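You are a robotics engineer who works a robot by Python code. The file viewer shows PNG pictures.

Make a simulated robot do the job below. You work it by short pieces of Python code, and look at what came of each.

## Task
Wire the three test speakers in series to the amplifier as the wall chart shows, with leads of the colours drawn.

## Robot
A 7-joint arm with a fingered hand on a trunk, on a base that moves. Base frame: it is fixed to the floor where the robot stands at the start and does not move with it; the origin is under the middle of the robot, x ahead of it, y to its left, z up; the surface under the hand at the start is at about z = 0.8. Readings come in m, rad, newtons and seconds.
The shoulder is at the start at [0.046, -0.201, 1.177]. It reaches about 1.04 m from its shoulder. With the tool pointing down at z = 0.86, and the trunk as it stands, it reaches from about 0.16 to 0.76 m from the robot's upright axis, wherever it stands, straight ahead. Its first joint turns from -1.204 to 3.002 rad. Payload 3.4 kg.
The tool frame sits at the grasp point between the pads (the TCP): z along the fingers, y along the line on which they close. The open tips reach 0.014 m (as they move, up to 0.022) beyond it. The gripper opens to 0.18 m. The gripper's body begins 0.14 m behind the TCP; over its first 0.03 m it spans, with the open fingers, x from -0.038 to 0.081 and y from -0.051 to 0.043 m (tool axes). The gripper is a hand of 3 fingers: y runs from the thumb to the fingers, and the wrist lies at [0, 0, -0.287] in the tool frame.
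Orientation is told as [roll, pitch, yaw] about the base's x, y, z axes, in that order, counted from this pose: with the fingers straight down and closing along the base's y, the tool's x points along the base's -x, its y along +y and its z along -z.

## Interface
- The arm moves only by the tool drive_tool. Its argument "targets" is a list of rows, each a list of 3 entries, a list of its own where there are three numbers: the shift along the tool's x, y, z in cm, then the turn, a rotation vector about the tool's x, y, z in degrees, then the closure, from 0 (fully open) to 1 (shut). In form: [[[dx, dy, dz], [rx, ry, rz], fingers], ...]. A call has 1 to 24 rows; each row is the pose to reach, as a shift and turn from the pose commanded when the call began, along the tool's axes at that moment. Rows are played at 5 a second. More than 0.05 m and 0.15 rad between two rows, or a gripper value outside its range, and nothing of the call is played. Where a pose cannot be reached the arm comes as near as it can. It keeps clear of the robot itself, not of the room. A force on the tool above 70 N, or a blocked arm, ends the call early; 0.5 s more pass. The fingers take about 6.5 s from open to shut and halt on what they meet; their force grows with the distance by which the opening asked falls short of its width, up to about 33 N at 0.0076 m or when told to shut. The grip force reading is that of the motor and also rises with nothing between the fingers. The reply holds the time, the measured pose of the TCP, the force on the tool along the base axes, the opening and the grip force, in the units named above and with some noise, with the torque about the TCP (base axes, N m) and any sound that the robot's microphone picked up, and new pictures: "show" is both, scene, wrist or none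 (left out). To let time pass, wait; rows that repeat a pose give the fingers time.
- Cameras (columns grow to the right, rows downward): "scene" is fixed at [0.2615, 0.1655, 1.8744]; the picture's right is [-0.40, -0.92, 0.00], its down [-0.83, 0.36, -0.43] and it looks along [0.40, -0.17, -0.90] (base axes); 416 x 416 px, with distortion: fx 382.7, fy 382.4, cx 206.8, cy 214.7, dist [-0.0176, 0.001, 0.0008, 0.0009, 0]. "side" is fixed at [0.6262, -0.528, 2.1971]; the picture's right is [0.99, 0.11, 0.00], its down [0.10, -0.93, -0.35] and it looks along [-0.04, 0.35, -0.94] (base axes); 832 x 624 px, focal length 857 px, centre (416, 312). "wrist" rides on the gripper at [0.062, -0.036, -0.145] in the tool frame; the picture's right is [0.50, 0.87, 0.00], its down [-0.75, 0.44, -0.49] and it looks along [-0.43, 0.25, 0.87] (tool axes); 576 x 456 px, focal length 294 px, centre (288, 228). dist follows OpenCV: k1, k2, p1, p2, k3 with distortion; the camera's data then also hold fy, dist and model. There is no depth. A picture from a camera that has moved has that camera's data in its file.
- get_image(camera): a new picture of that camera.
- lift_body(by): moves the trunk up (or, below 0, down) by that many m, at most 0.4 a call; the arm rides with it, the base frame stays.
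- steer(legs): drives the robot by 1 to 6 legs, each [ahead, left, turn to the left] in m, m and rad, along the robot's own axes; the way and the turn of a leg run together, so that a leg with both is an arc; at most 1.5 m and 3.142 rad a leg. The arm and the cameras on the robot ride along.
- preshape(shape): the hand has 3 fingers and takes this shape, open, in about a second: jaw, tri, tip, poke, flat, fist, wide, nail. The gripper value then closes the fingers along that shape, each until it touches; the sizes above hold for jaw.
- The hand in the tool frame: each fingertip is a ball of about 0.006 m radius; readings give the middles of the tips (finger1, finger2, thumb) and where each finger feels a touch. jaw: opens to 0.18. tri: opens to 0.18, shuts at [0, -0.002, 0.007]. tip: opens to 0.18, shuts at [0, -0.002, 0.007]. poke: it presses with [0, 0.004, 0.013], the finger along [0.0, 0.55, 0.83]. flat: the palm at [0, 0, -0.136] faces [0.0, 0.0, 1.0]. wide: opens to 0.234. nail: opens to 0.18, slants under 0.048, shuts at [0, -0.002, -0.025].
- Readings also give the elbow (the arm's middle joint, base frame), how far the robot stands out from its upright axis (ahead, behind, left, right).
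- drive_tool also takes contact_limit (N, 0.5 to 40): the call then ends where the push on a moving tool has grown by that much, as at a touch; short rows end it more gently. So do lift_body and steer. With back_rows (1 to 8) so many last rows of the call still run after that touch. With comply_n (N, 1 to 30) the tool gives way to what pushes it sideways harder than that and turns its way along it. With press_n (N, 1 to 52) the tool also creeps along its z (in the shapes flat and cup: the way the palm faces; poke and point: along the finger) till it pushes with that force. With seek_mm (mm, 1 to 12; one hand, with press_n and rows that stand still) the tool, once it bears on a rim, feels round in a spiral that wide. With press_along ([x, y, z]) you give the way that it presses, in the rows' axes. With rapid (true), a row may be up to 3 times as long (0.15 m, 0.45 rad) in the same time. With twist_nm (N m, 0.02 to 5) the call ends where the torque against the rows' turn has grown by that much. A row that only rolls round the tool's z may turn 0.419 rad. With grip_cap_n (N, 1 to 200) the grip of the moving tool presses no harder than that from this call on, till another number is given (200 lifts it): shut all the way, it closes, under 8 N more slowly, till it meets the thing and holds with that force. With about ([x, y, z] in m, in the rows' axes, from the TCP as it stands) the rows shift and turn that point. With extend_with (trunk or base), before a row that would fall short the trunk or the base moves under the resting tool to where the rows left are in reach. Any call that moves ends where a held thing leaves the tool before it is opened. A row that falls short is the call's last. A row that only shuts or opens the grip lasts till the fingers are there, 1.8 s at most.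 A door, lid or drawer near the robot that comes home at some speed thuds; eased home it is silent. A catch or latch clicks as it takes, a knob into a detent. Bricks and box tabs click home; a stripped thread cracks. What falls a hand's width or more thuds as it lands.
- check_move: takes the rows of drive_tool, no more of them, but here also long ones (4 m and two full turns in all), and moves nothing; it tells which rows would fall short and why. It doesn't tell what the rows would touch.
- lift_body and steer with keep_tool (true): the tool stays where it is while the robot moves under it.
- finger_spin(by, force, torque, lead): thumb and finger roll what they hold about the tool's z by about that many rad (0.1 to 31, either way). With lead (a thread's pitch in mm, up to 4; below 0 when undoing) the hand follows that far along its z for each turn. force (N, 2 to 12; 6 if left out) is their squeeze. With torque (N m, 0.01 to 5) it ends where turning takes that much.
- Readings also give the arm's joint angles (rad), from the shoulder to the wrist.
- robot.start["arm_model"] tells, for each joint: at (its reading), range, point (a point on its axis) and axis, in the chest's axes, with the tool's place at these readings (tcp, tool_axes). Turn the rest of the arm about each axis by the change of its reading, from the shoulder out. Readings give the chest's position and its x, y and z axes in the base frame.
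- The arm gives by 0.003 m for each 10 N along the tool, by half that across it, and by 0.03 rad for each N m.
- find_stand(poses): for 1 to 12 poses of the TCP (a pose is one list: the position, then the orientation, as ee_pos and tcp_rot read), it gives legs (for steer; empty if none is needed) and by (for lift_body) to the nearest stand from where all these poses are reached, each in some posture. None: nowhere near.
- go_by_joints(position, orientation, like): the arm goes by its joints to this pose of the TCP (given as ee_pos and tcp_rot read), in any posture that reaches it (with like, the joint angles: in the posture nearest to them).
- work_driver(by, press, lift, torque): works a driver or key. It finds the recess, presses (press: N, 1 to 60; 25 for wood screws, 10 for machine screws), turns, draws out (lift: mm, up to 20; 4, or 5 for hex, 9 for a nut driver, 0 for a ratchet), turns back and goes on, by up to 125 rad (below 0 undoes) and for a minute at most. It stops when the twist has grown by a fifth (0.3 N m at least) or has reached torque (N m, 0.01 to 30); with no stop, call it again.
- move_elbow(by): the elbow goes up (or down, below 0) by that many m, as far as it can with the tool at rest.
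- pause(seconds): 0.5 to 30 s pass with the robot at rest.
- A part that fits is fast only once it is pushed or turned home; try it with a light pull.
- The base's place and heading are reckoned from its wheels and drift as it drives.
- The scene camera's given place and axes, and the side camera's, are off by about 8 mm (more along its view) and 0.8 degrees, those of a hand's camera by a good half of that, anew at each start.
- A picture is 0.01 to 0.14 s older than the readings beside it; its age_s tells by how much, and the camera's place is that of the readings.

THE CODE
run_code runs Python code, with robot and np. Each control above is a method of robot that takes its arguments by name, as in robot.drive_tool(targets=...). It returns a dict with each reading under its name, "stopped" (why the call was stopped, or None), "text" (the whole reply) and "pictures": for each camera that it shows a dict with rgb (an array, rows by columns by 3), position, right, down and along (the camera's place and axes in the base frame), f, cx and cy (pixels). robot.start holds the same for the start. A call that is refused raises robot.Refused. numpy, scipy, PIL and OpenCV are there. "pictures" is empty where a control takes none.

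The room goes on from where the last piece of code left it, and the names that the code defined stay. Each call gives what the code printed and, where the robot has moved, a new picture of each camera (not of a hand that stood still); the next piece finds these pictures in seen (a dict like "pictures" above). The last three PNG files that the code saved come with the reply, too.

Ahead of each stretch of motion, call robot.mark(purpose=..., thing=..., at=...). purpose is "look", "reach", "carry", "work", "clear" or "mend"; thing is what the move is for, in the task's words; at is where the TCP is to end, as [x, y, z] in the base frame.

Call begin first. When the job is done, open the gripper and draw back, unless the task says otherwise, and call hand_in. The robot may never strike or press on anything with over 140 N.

Request:
begin()

```text
The code runs in /workdir/runs/start0.
clock: 0.0
ee_pos: [0.5305, -0.1067, 1.118]
tcp_rot: [0.002, 0.001, 0.0]
contact_force: [-0.4, -0.4, -0.5]
torque: [-0.04, -0.01, -0.03]
gripper_width: 0.1797
gripper_force: 0.1
shape: jaw
fingertips: [[0.0829, 0.0479, 0.0071], [-0.0829, 0.0481, 0.0065], [0.0006, -0.0961, 0.0073]]
joint angles: [1.829, 0.602, -1.148, 1.885, 1.89, -2.011, -0.187]
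elbow: [0.3733, -0.3931, 1.2487]
trunk travel left (down, up): [-0.285, 0.257]
robot x, y, heading: [0.0008, -0.0007, -0.001]
stands out: [0.623, 0.255, 0.235, 0.478]
chest position: [0.0305, -0.0023, 1.1785]
chest axes: [[0.996, 0.0003, -0.0893], [0.0, 1.0, 0.0036], [0.0893, -0.0036, 0.996]]
at 0 s; pictures: scene, wrist, side
```

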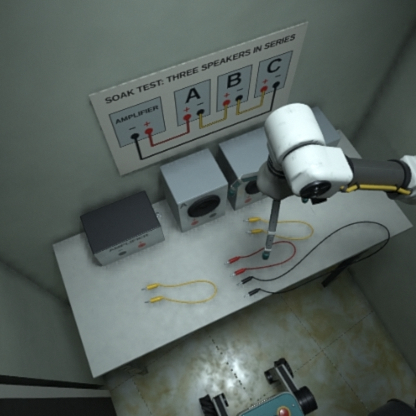

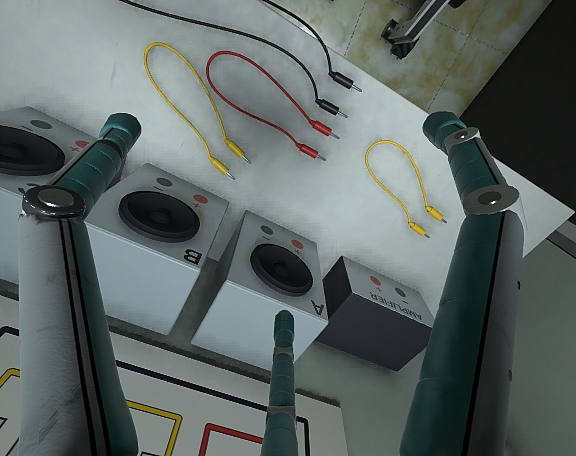

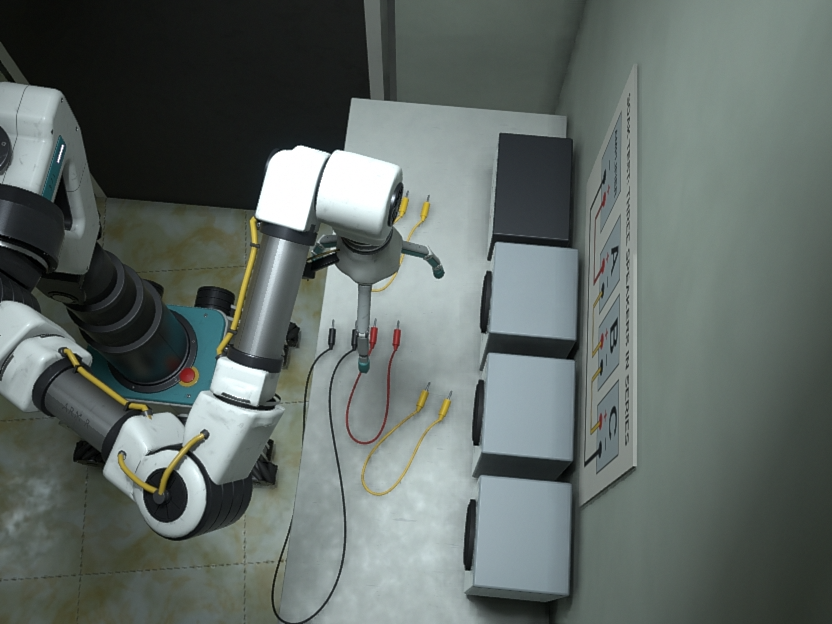

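```python
import numpy as np, cv2
from PIL import Image
S=robot.start
print(S.keys())
for k,v in S['pictures'].items():
    print(k,{a:b for a,b in v.items() if a!='rgb'})
print(S['arm_model'])
def crop(pic,x0,y0,x1,y1,s,name):
    a=pic['rgb'] if isinstance(pic,dict) else pic
    c=a[y0:y1,x0:x1]
    c=cv2.resize(np.ascontiguousarray(c),None,fx=s,fy=s,interpolation=cv2.INTER_CUBIC)
    Image.fromarray(c).save(name)
crop(S['pictures']['scene'],80,10,330,190,5,'a.png')
crop(S['pictures']['scene'],60,130,400,320,4,'b.png')
crop(S['pictures']['wrist'],0,0,576,456,2.5,'c.png')
```

```text
dict_keys(['stopped', 'text', 'clock', 'ee_pos', 'tcp_rot', 'contact_force', 'torque', 'gripper_width', 'gripper_force', 'shape', 'fingertips', 'joint angles', 'elbow', 'trunk travel left (down, up)', 'robot x, y, heading', 'stands out', 'chest position', 'chest axes', 'pictures', 'arm_model'])
scene {'position': array([0.2615, 0.1655, 1.8744]), 'right': array([-0.3987, -0.9171,  0.    ]), 'down': array([-0.8268,  0.3595, -0.4327]), 'along': array([ 0.3968, -0.1725, -0.9016]), 'f': 382.7, 'cx': 206.8, 'cy': 214.7, 'fy': 382.4, 'dist': array([-0.0176,  0.001 ,  0.0008,  0.0009,  0.    ]), 'model': 'radial', 'age_s': 0.019}
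wrist {'position': array([ 0.4674, -0.141 ,  1.2622]), 'right': array([-0.5001,  0.866 ,  0.001 ]), 'down': array([0.7538, 0.4347, 0.4929]), 'along': array([ 0.4263,  0.2472, -0.8701]), 'f': 293.8, 'cx': 288.0, 'cy': 228.0, 'age_s': 0.048}
side {'position': array([ 0.6262, -0.528 ,  2.1971]), 'right': array([0.9938, 0.1115, 0.    ]), 'down': array([ 0.1045, -0.9318, -0.3476]), 'along': array([-0.0387,  0.3454, -0.9377]), 'f': 857.2, 'cx': 416.0, 'cy': 312.0, 'age_s': 0.036}
{'at': [1.82911, 0.60214, -1.14912, 1.88443, 1.88949, -2.01079, -0.1864], 'range': [[-1.15192, 2.96706], [-0.40143, 2.56563], [-2.56563, 2.56563], [0.03491, 2.51327], [-2.86234, 2.86234], [-2.00713, 2.00713], [-3.00197, 3.00197]], 'point': [[0.0157, -0.1218, 0.0008], [0.0157, -0.1967, 0.001], [0.1076, -0.2621, 0.0259], [0.3346, -0.3903, 0.1008], [0.3774, -0.2988, 0.162], [0.4734, -0.0958, 0.2729], [0.4785, -0.0961, 0.2181]], 'axis': [[-0.0003, -1.0, 0.0036], [0.2589, -0.0035, -0.9659], [0.7958, -0.5659, 0.2154], [-0.4602, -0.3341, 0.8225], [0.1288, 0.8915, 0.4343], [0.9784, -0.1857, 0.091], [0.0915, -0.006, -0.9958]], 'slides': [False, False, False, False, False, False, False], 'tcp': [0.4997, -0.0975, -0.0131], 'tool_axes': [[-0.9958, 0.0005, -0.0915], [0.001, 1.0, -0.0059], [0.0915, -0.006, -0.9958]]}
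at 0 s; pictures: a.png, b.png, c.png
```

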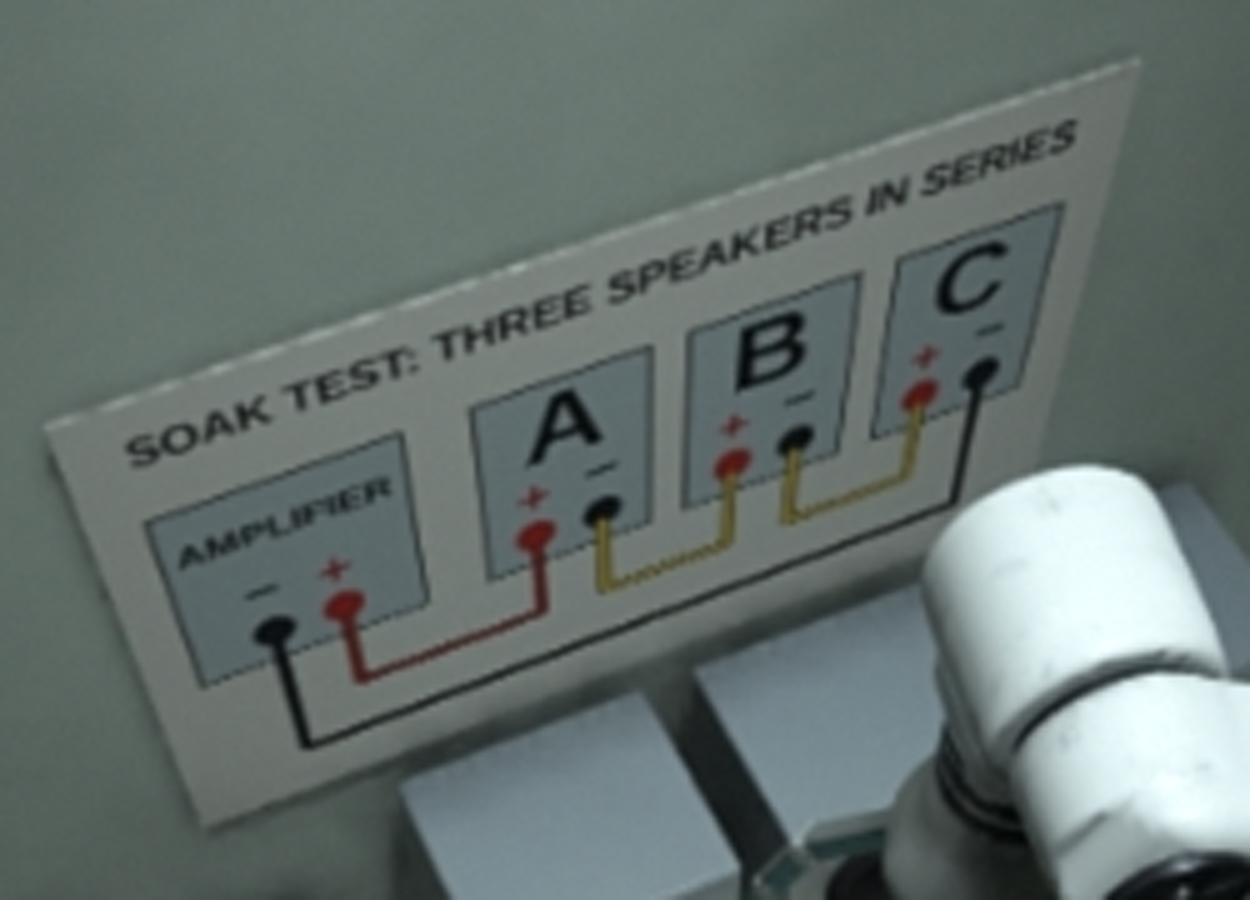

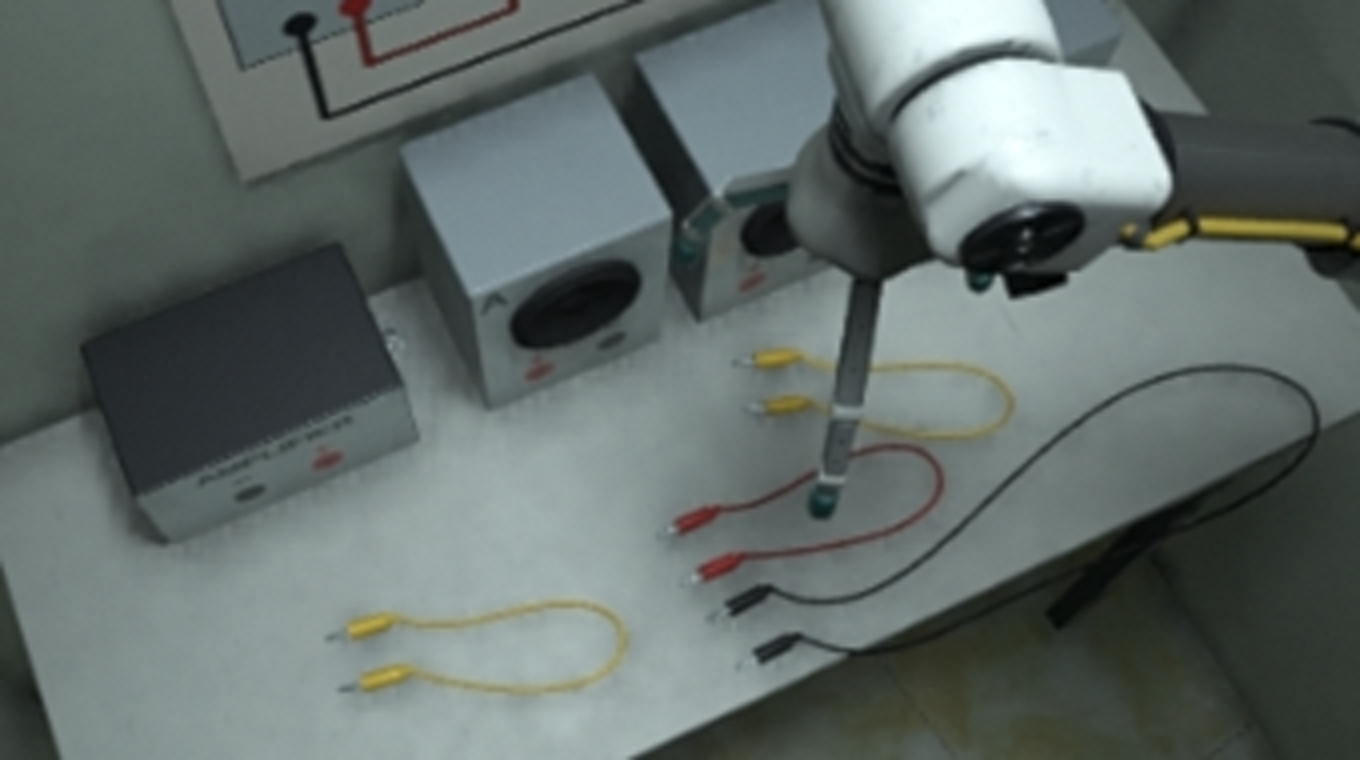

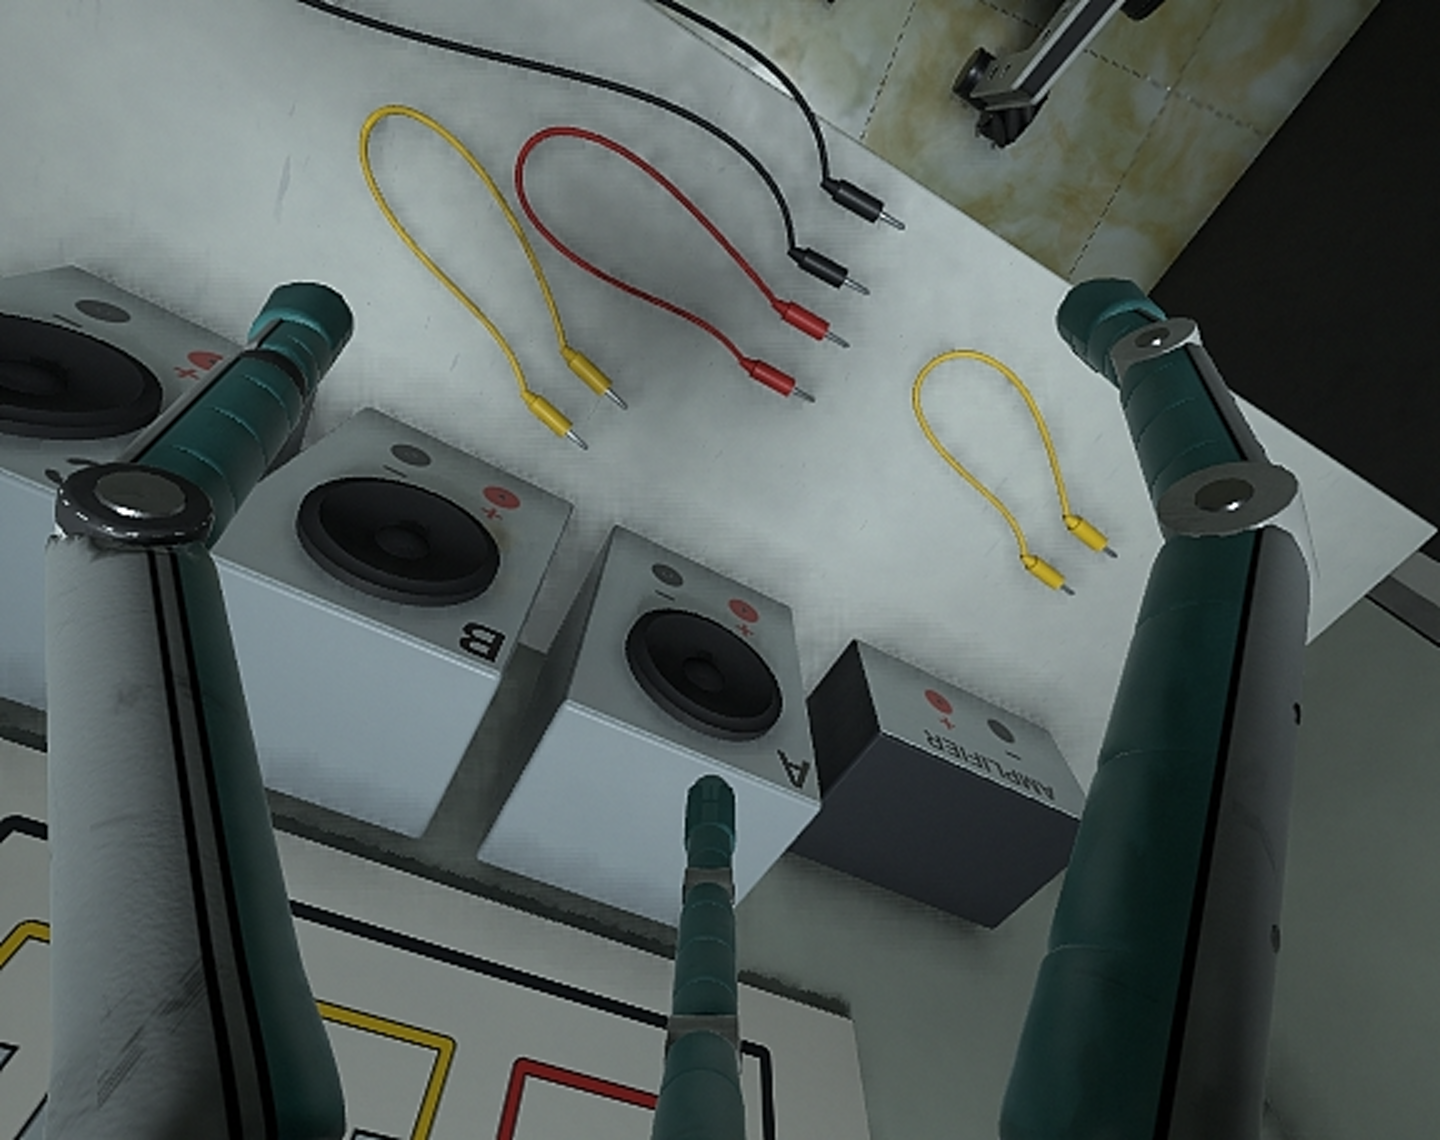

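```python
def grab(cam,n=6):
    ps=[robot.get_image(camera=cam) for _ in range(n)]
    ps=[p['pictures'][cam] if 'pictures' in p else p for p in ps]
    P=dict(ps[-1])
    P['rgb']=np.clip(np.mean([p['rgb'].astype(float) for p in ps],0)+.5,0,255).astype(np.uint8)
    for k in ['position','right','down','along']:
        P[k]=np.mean([p[k] for p in ps],0)
    return P
r=robot.get_image(camera='wrist'); print(r.keys(), r.get('text'))
P0={c:grab(c) for c in ['scene','side','wrist']}
def gcrop(pic,x0,y0,x1,y1,s,name=None,step=10,gain=1.0,pts=None):
    a=pic['rgb'] if isinstance(pic,dict) else pic
    c=np.clip(a[y0:y1,x0:x1].astype(float)*gain,0,255).astype(np.uint8)
    c=cv2.resize(np.ascontiguousarray(c),None,fx=s,fy=s,interpolation=cv2.INTER_CUBIC)
    if step:
        for x in range((x0//step+1)*step,x1,step):
            X=int((x-x0+.5)*s); cv2.line(c,(X,0),(X,8),(0,255,255),1); cv2.putText(c,str(x),(X-12,20),0,0.38,(0,255,255),1)
            for y in range((y0//step+1)*step,y1,step):
                Y=int((y-y0+.5)*s); cv2.circle(c,(X,Y),1,(0,255,255),-1)
        for y in range((y0//step+1)*step,y1,step):
            Y=int((y-y0+.5)*s); cv2.line(c,(0,Y),(8,Y),(0,255,255),1); cv2.putText(c,str(y),(10,Y+4),0,0.38,(0,255,255),1)
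    if pts is not None:
        for p in pts:
            X=int(round((p[0]-x0+.5)*s-.5));Y=int(round((p[1]-y0+.5)*s-.5))
            cv2.drawMarker(c,(X,Y),(255,0,255),cv2.MARKER_CROSS,9,1)
    if name: Image.fromarray(c).save(name)
    return c
gcrop(P0['wrist'],195,55,375,195,7,'a.png')
gcrop(P0['wrist'],130,150,440,330,4.5,'b.png')
gcrop(P0['side'],300,170,520,440,5,'c.png')
```

```text
dict_keys(['stopped', 'text', 'taken', 'pictures']) taken
at 0 s; pictures: a.png, b.png, c.png
```

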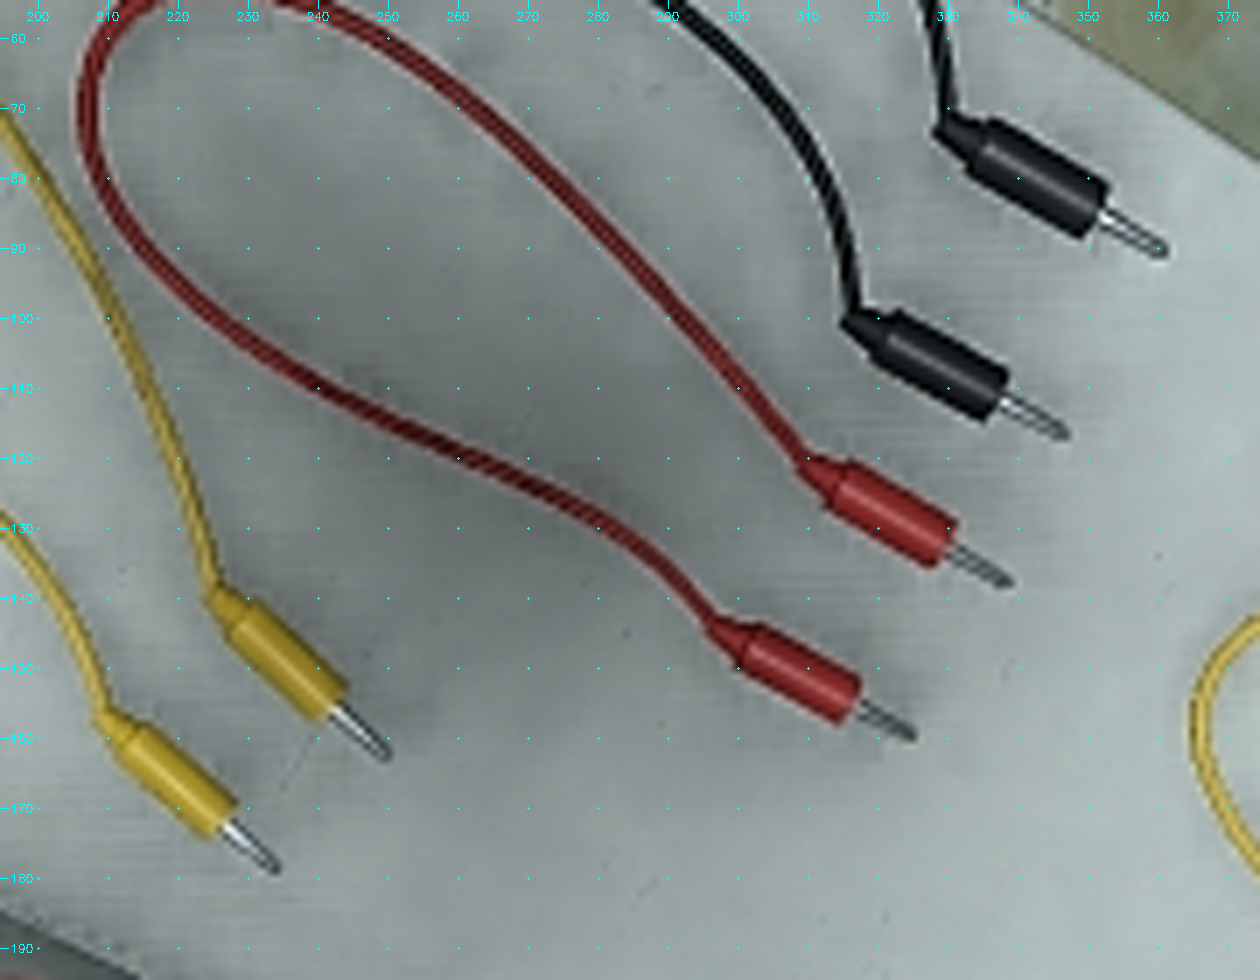

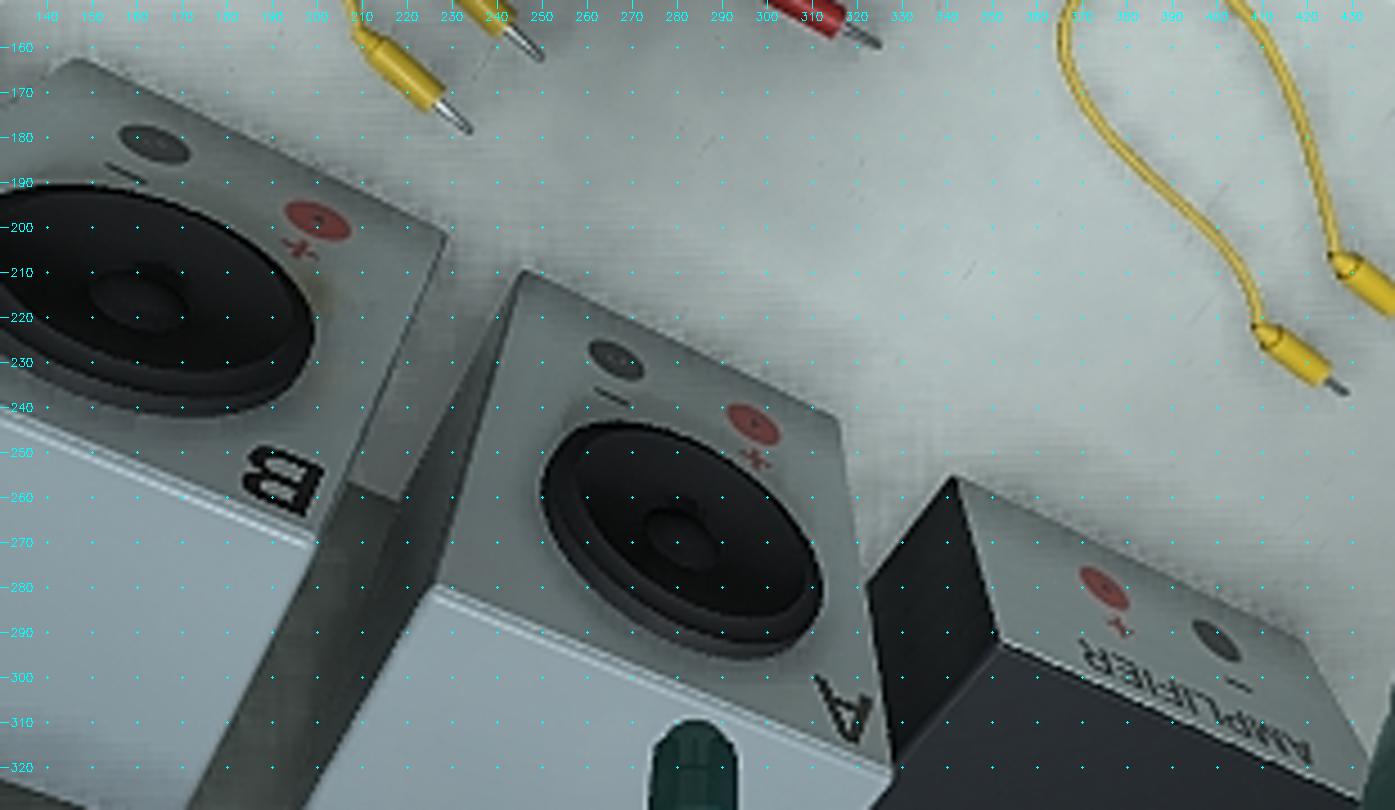

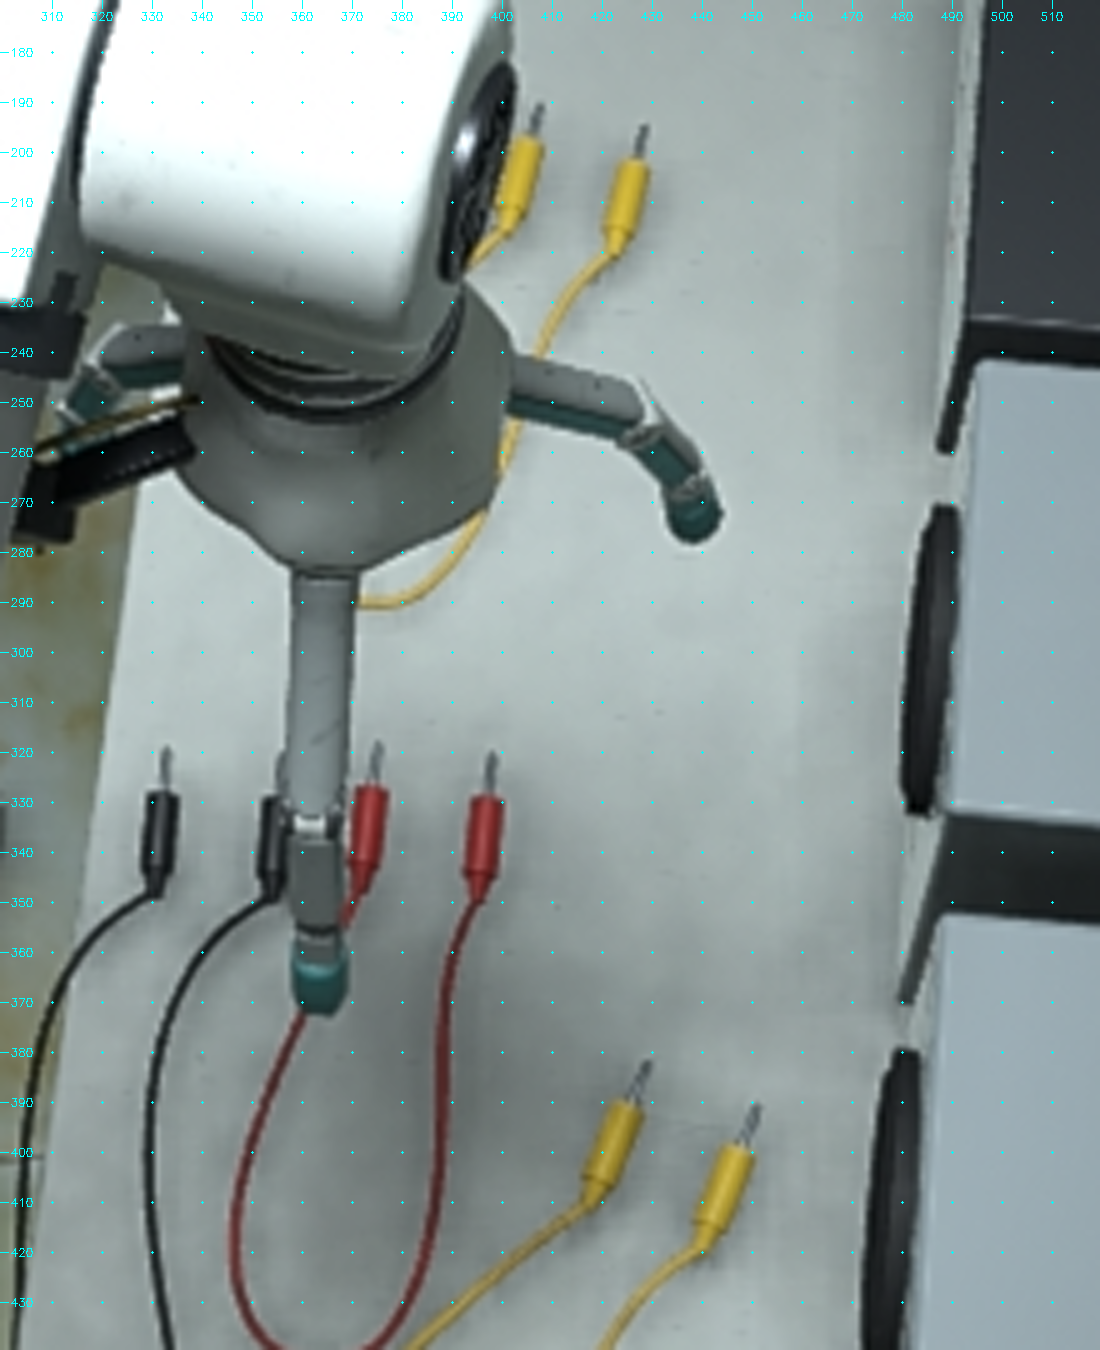

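```python
gcrop(P0['scene'],70,135,280,315,6.5,'a.png',gain=1.3)
gcrop(P0['side'],440,100,600,370,5,'b.png',gain=1.2)
gcrop(P0['side'],440,345,600,615,5,'c.png',gain=1.2)
```

```text
at 0 s; pictures: a.png, b.png, c.png
```

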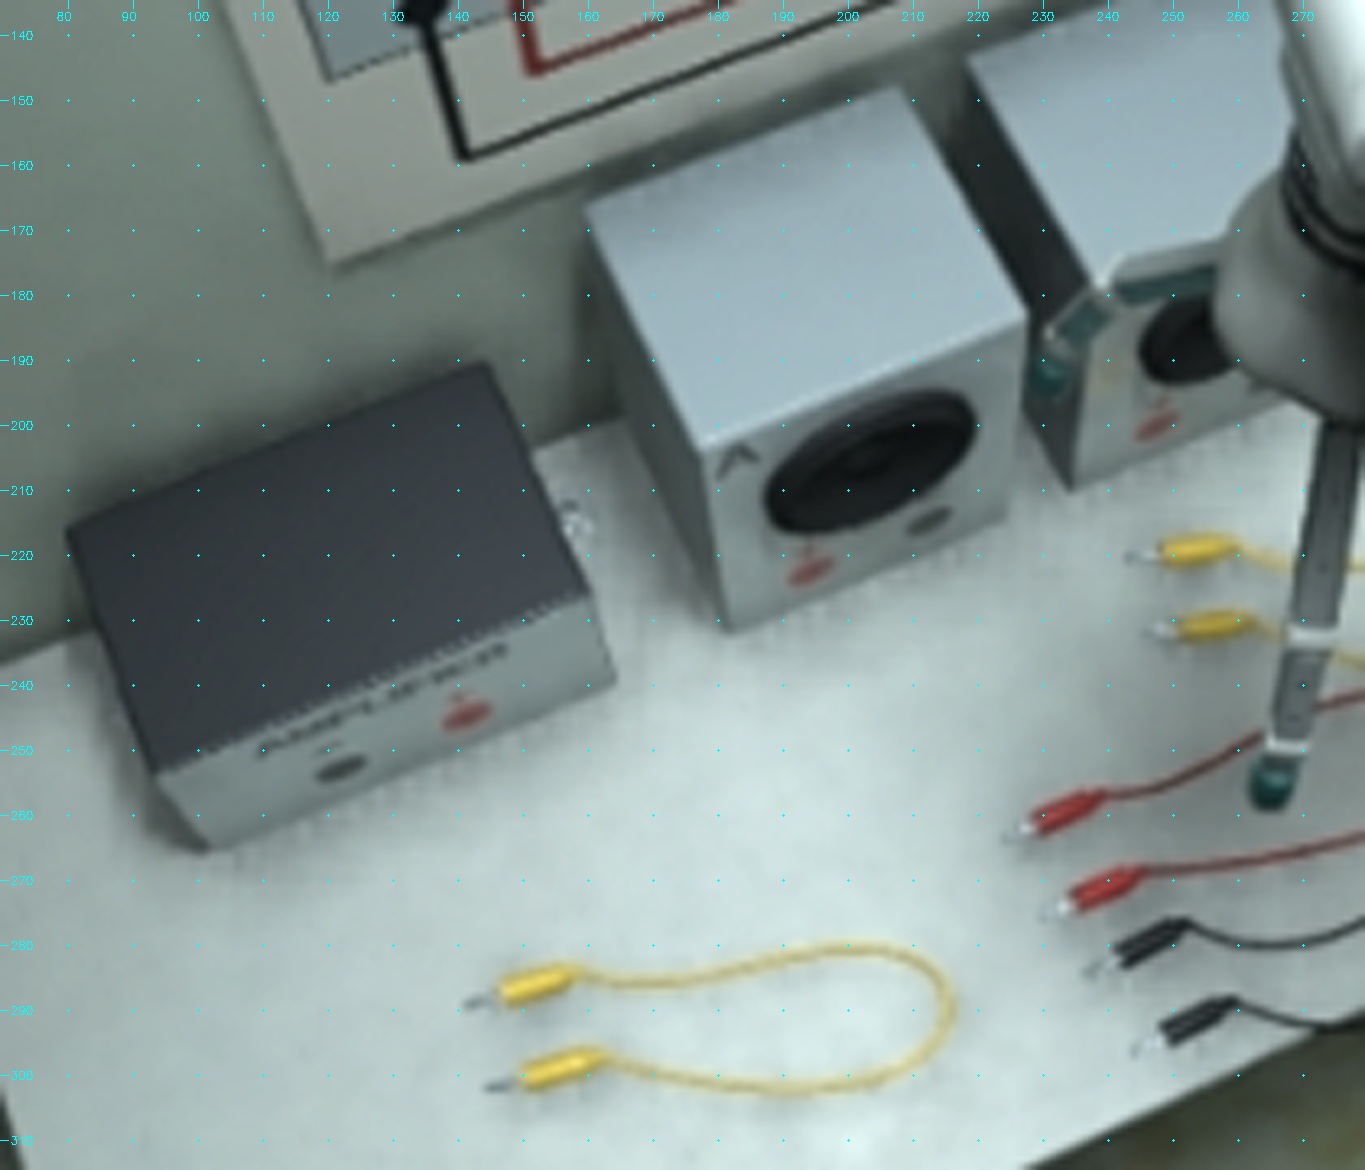

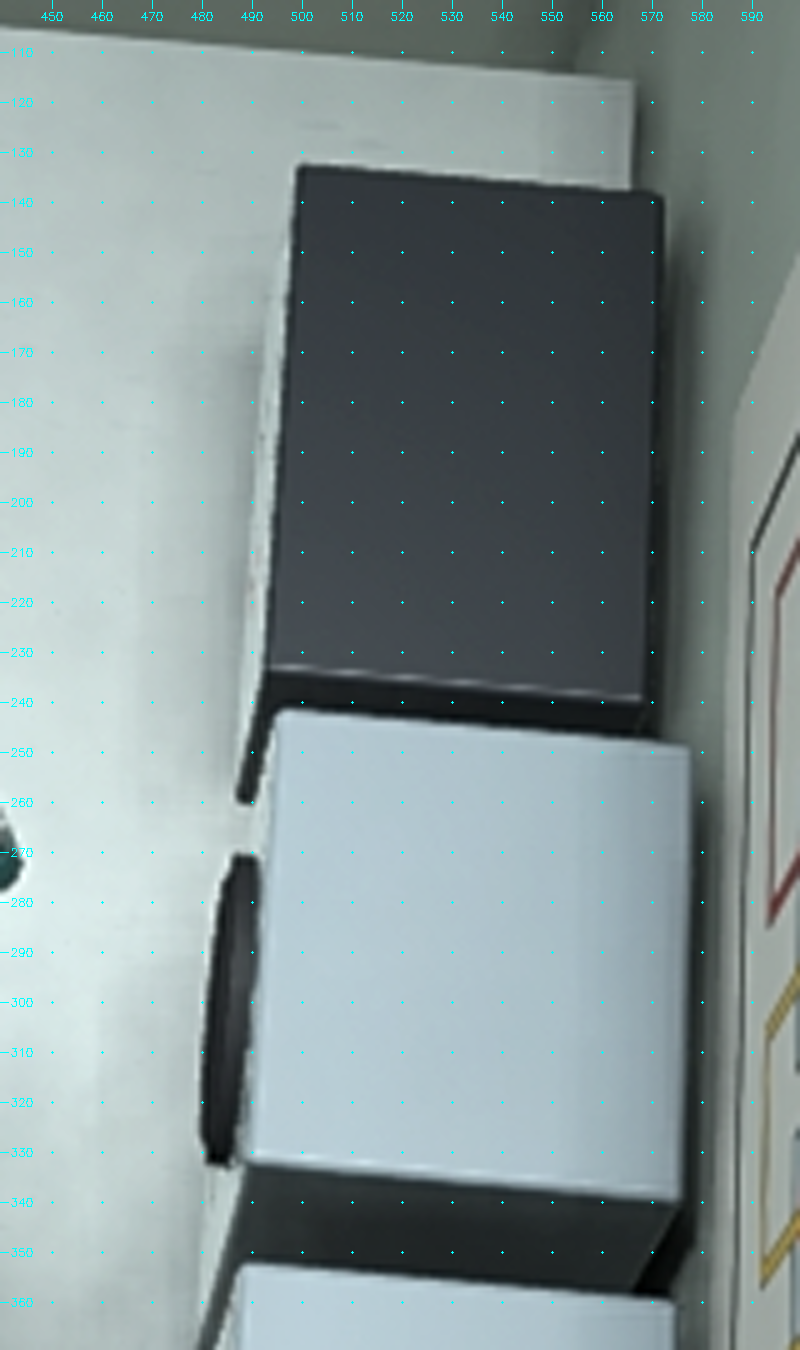

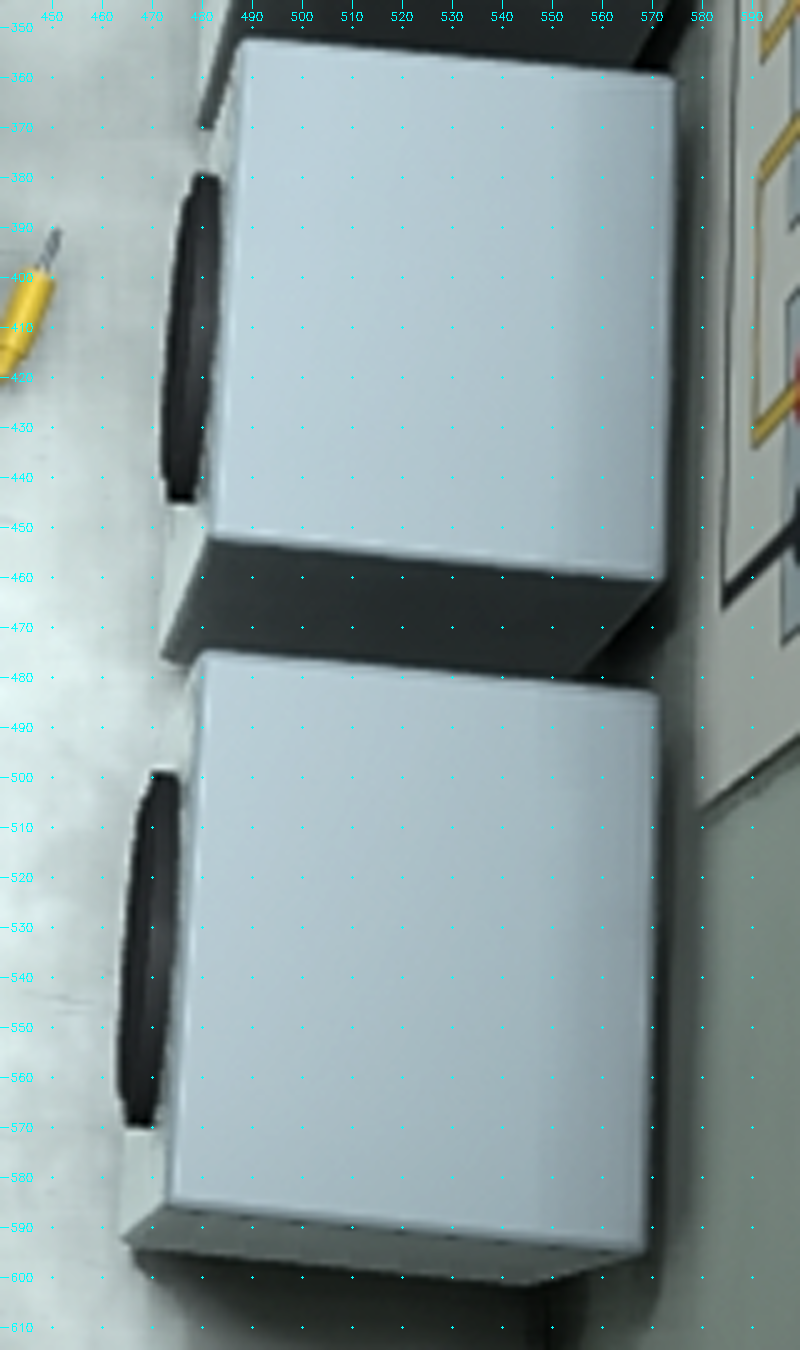

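```python
gcrop(P0['wrist'],0,90,180,230,7,'a.png',gain=1.3)
gcrop(P0['wrist'],300,185,470,385,7,'b.png',gain=1.3)
gcrop(P0['wrist'],140,240,340,390,6,'c.png',gain=1.3)
```

```text
at 0 s; pictures: a.png, b.png, c.png
```

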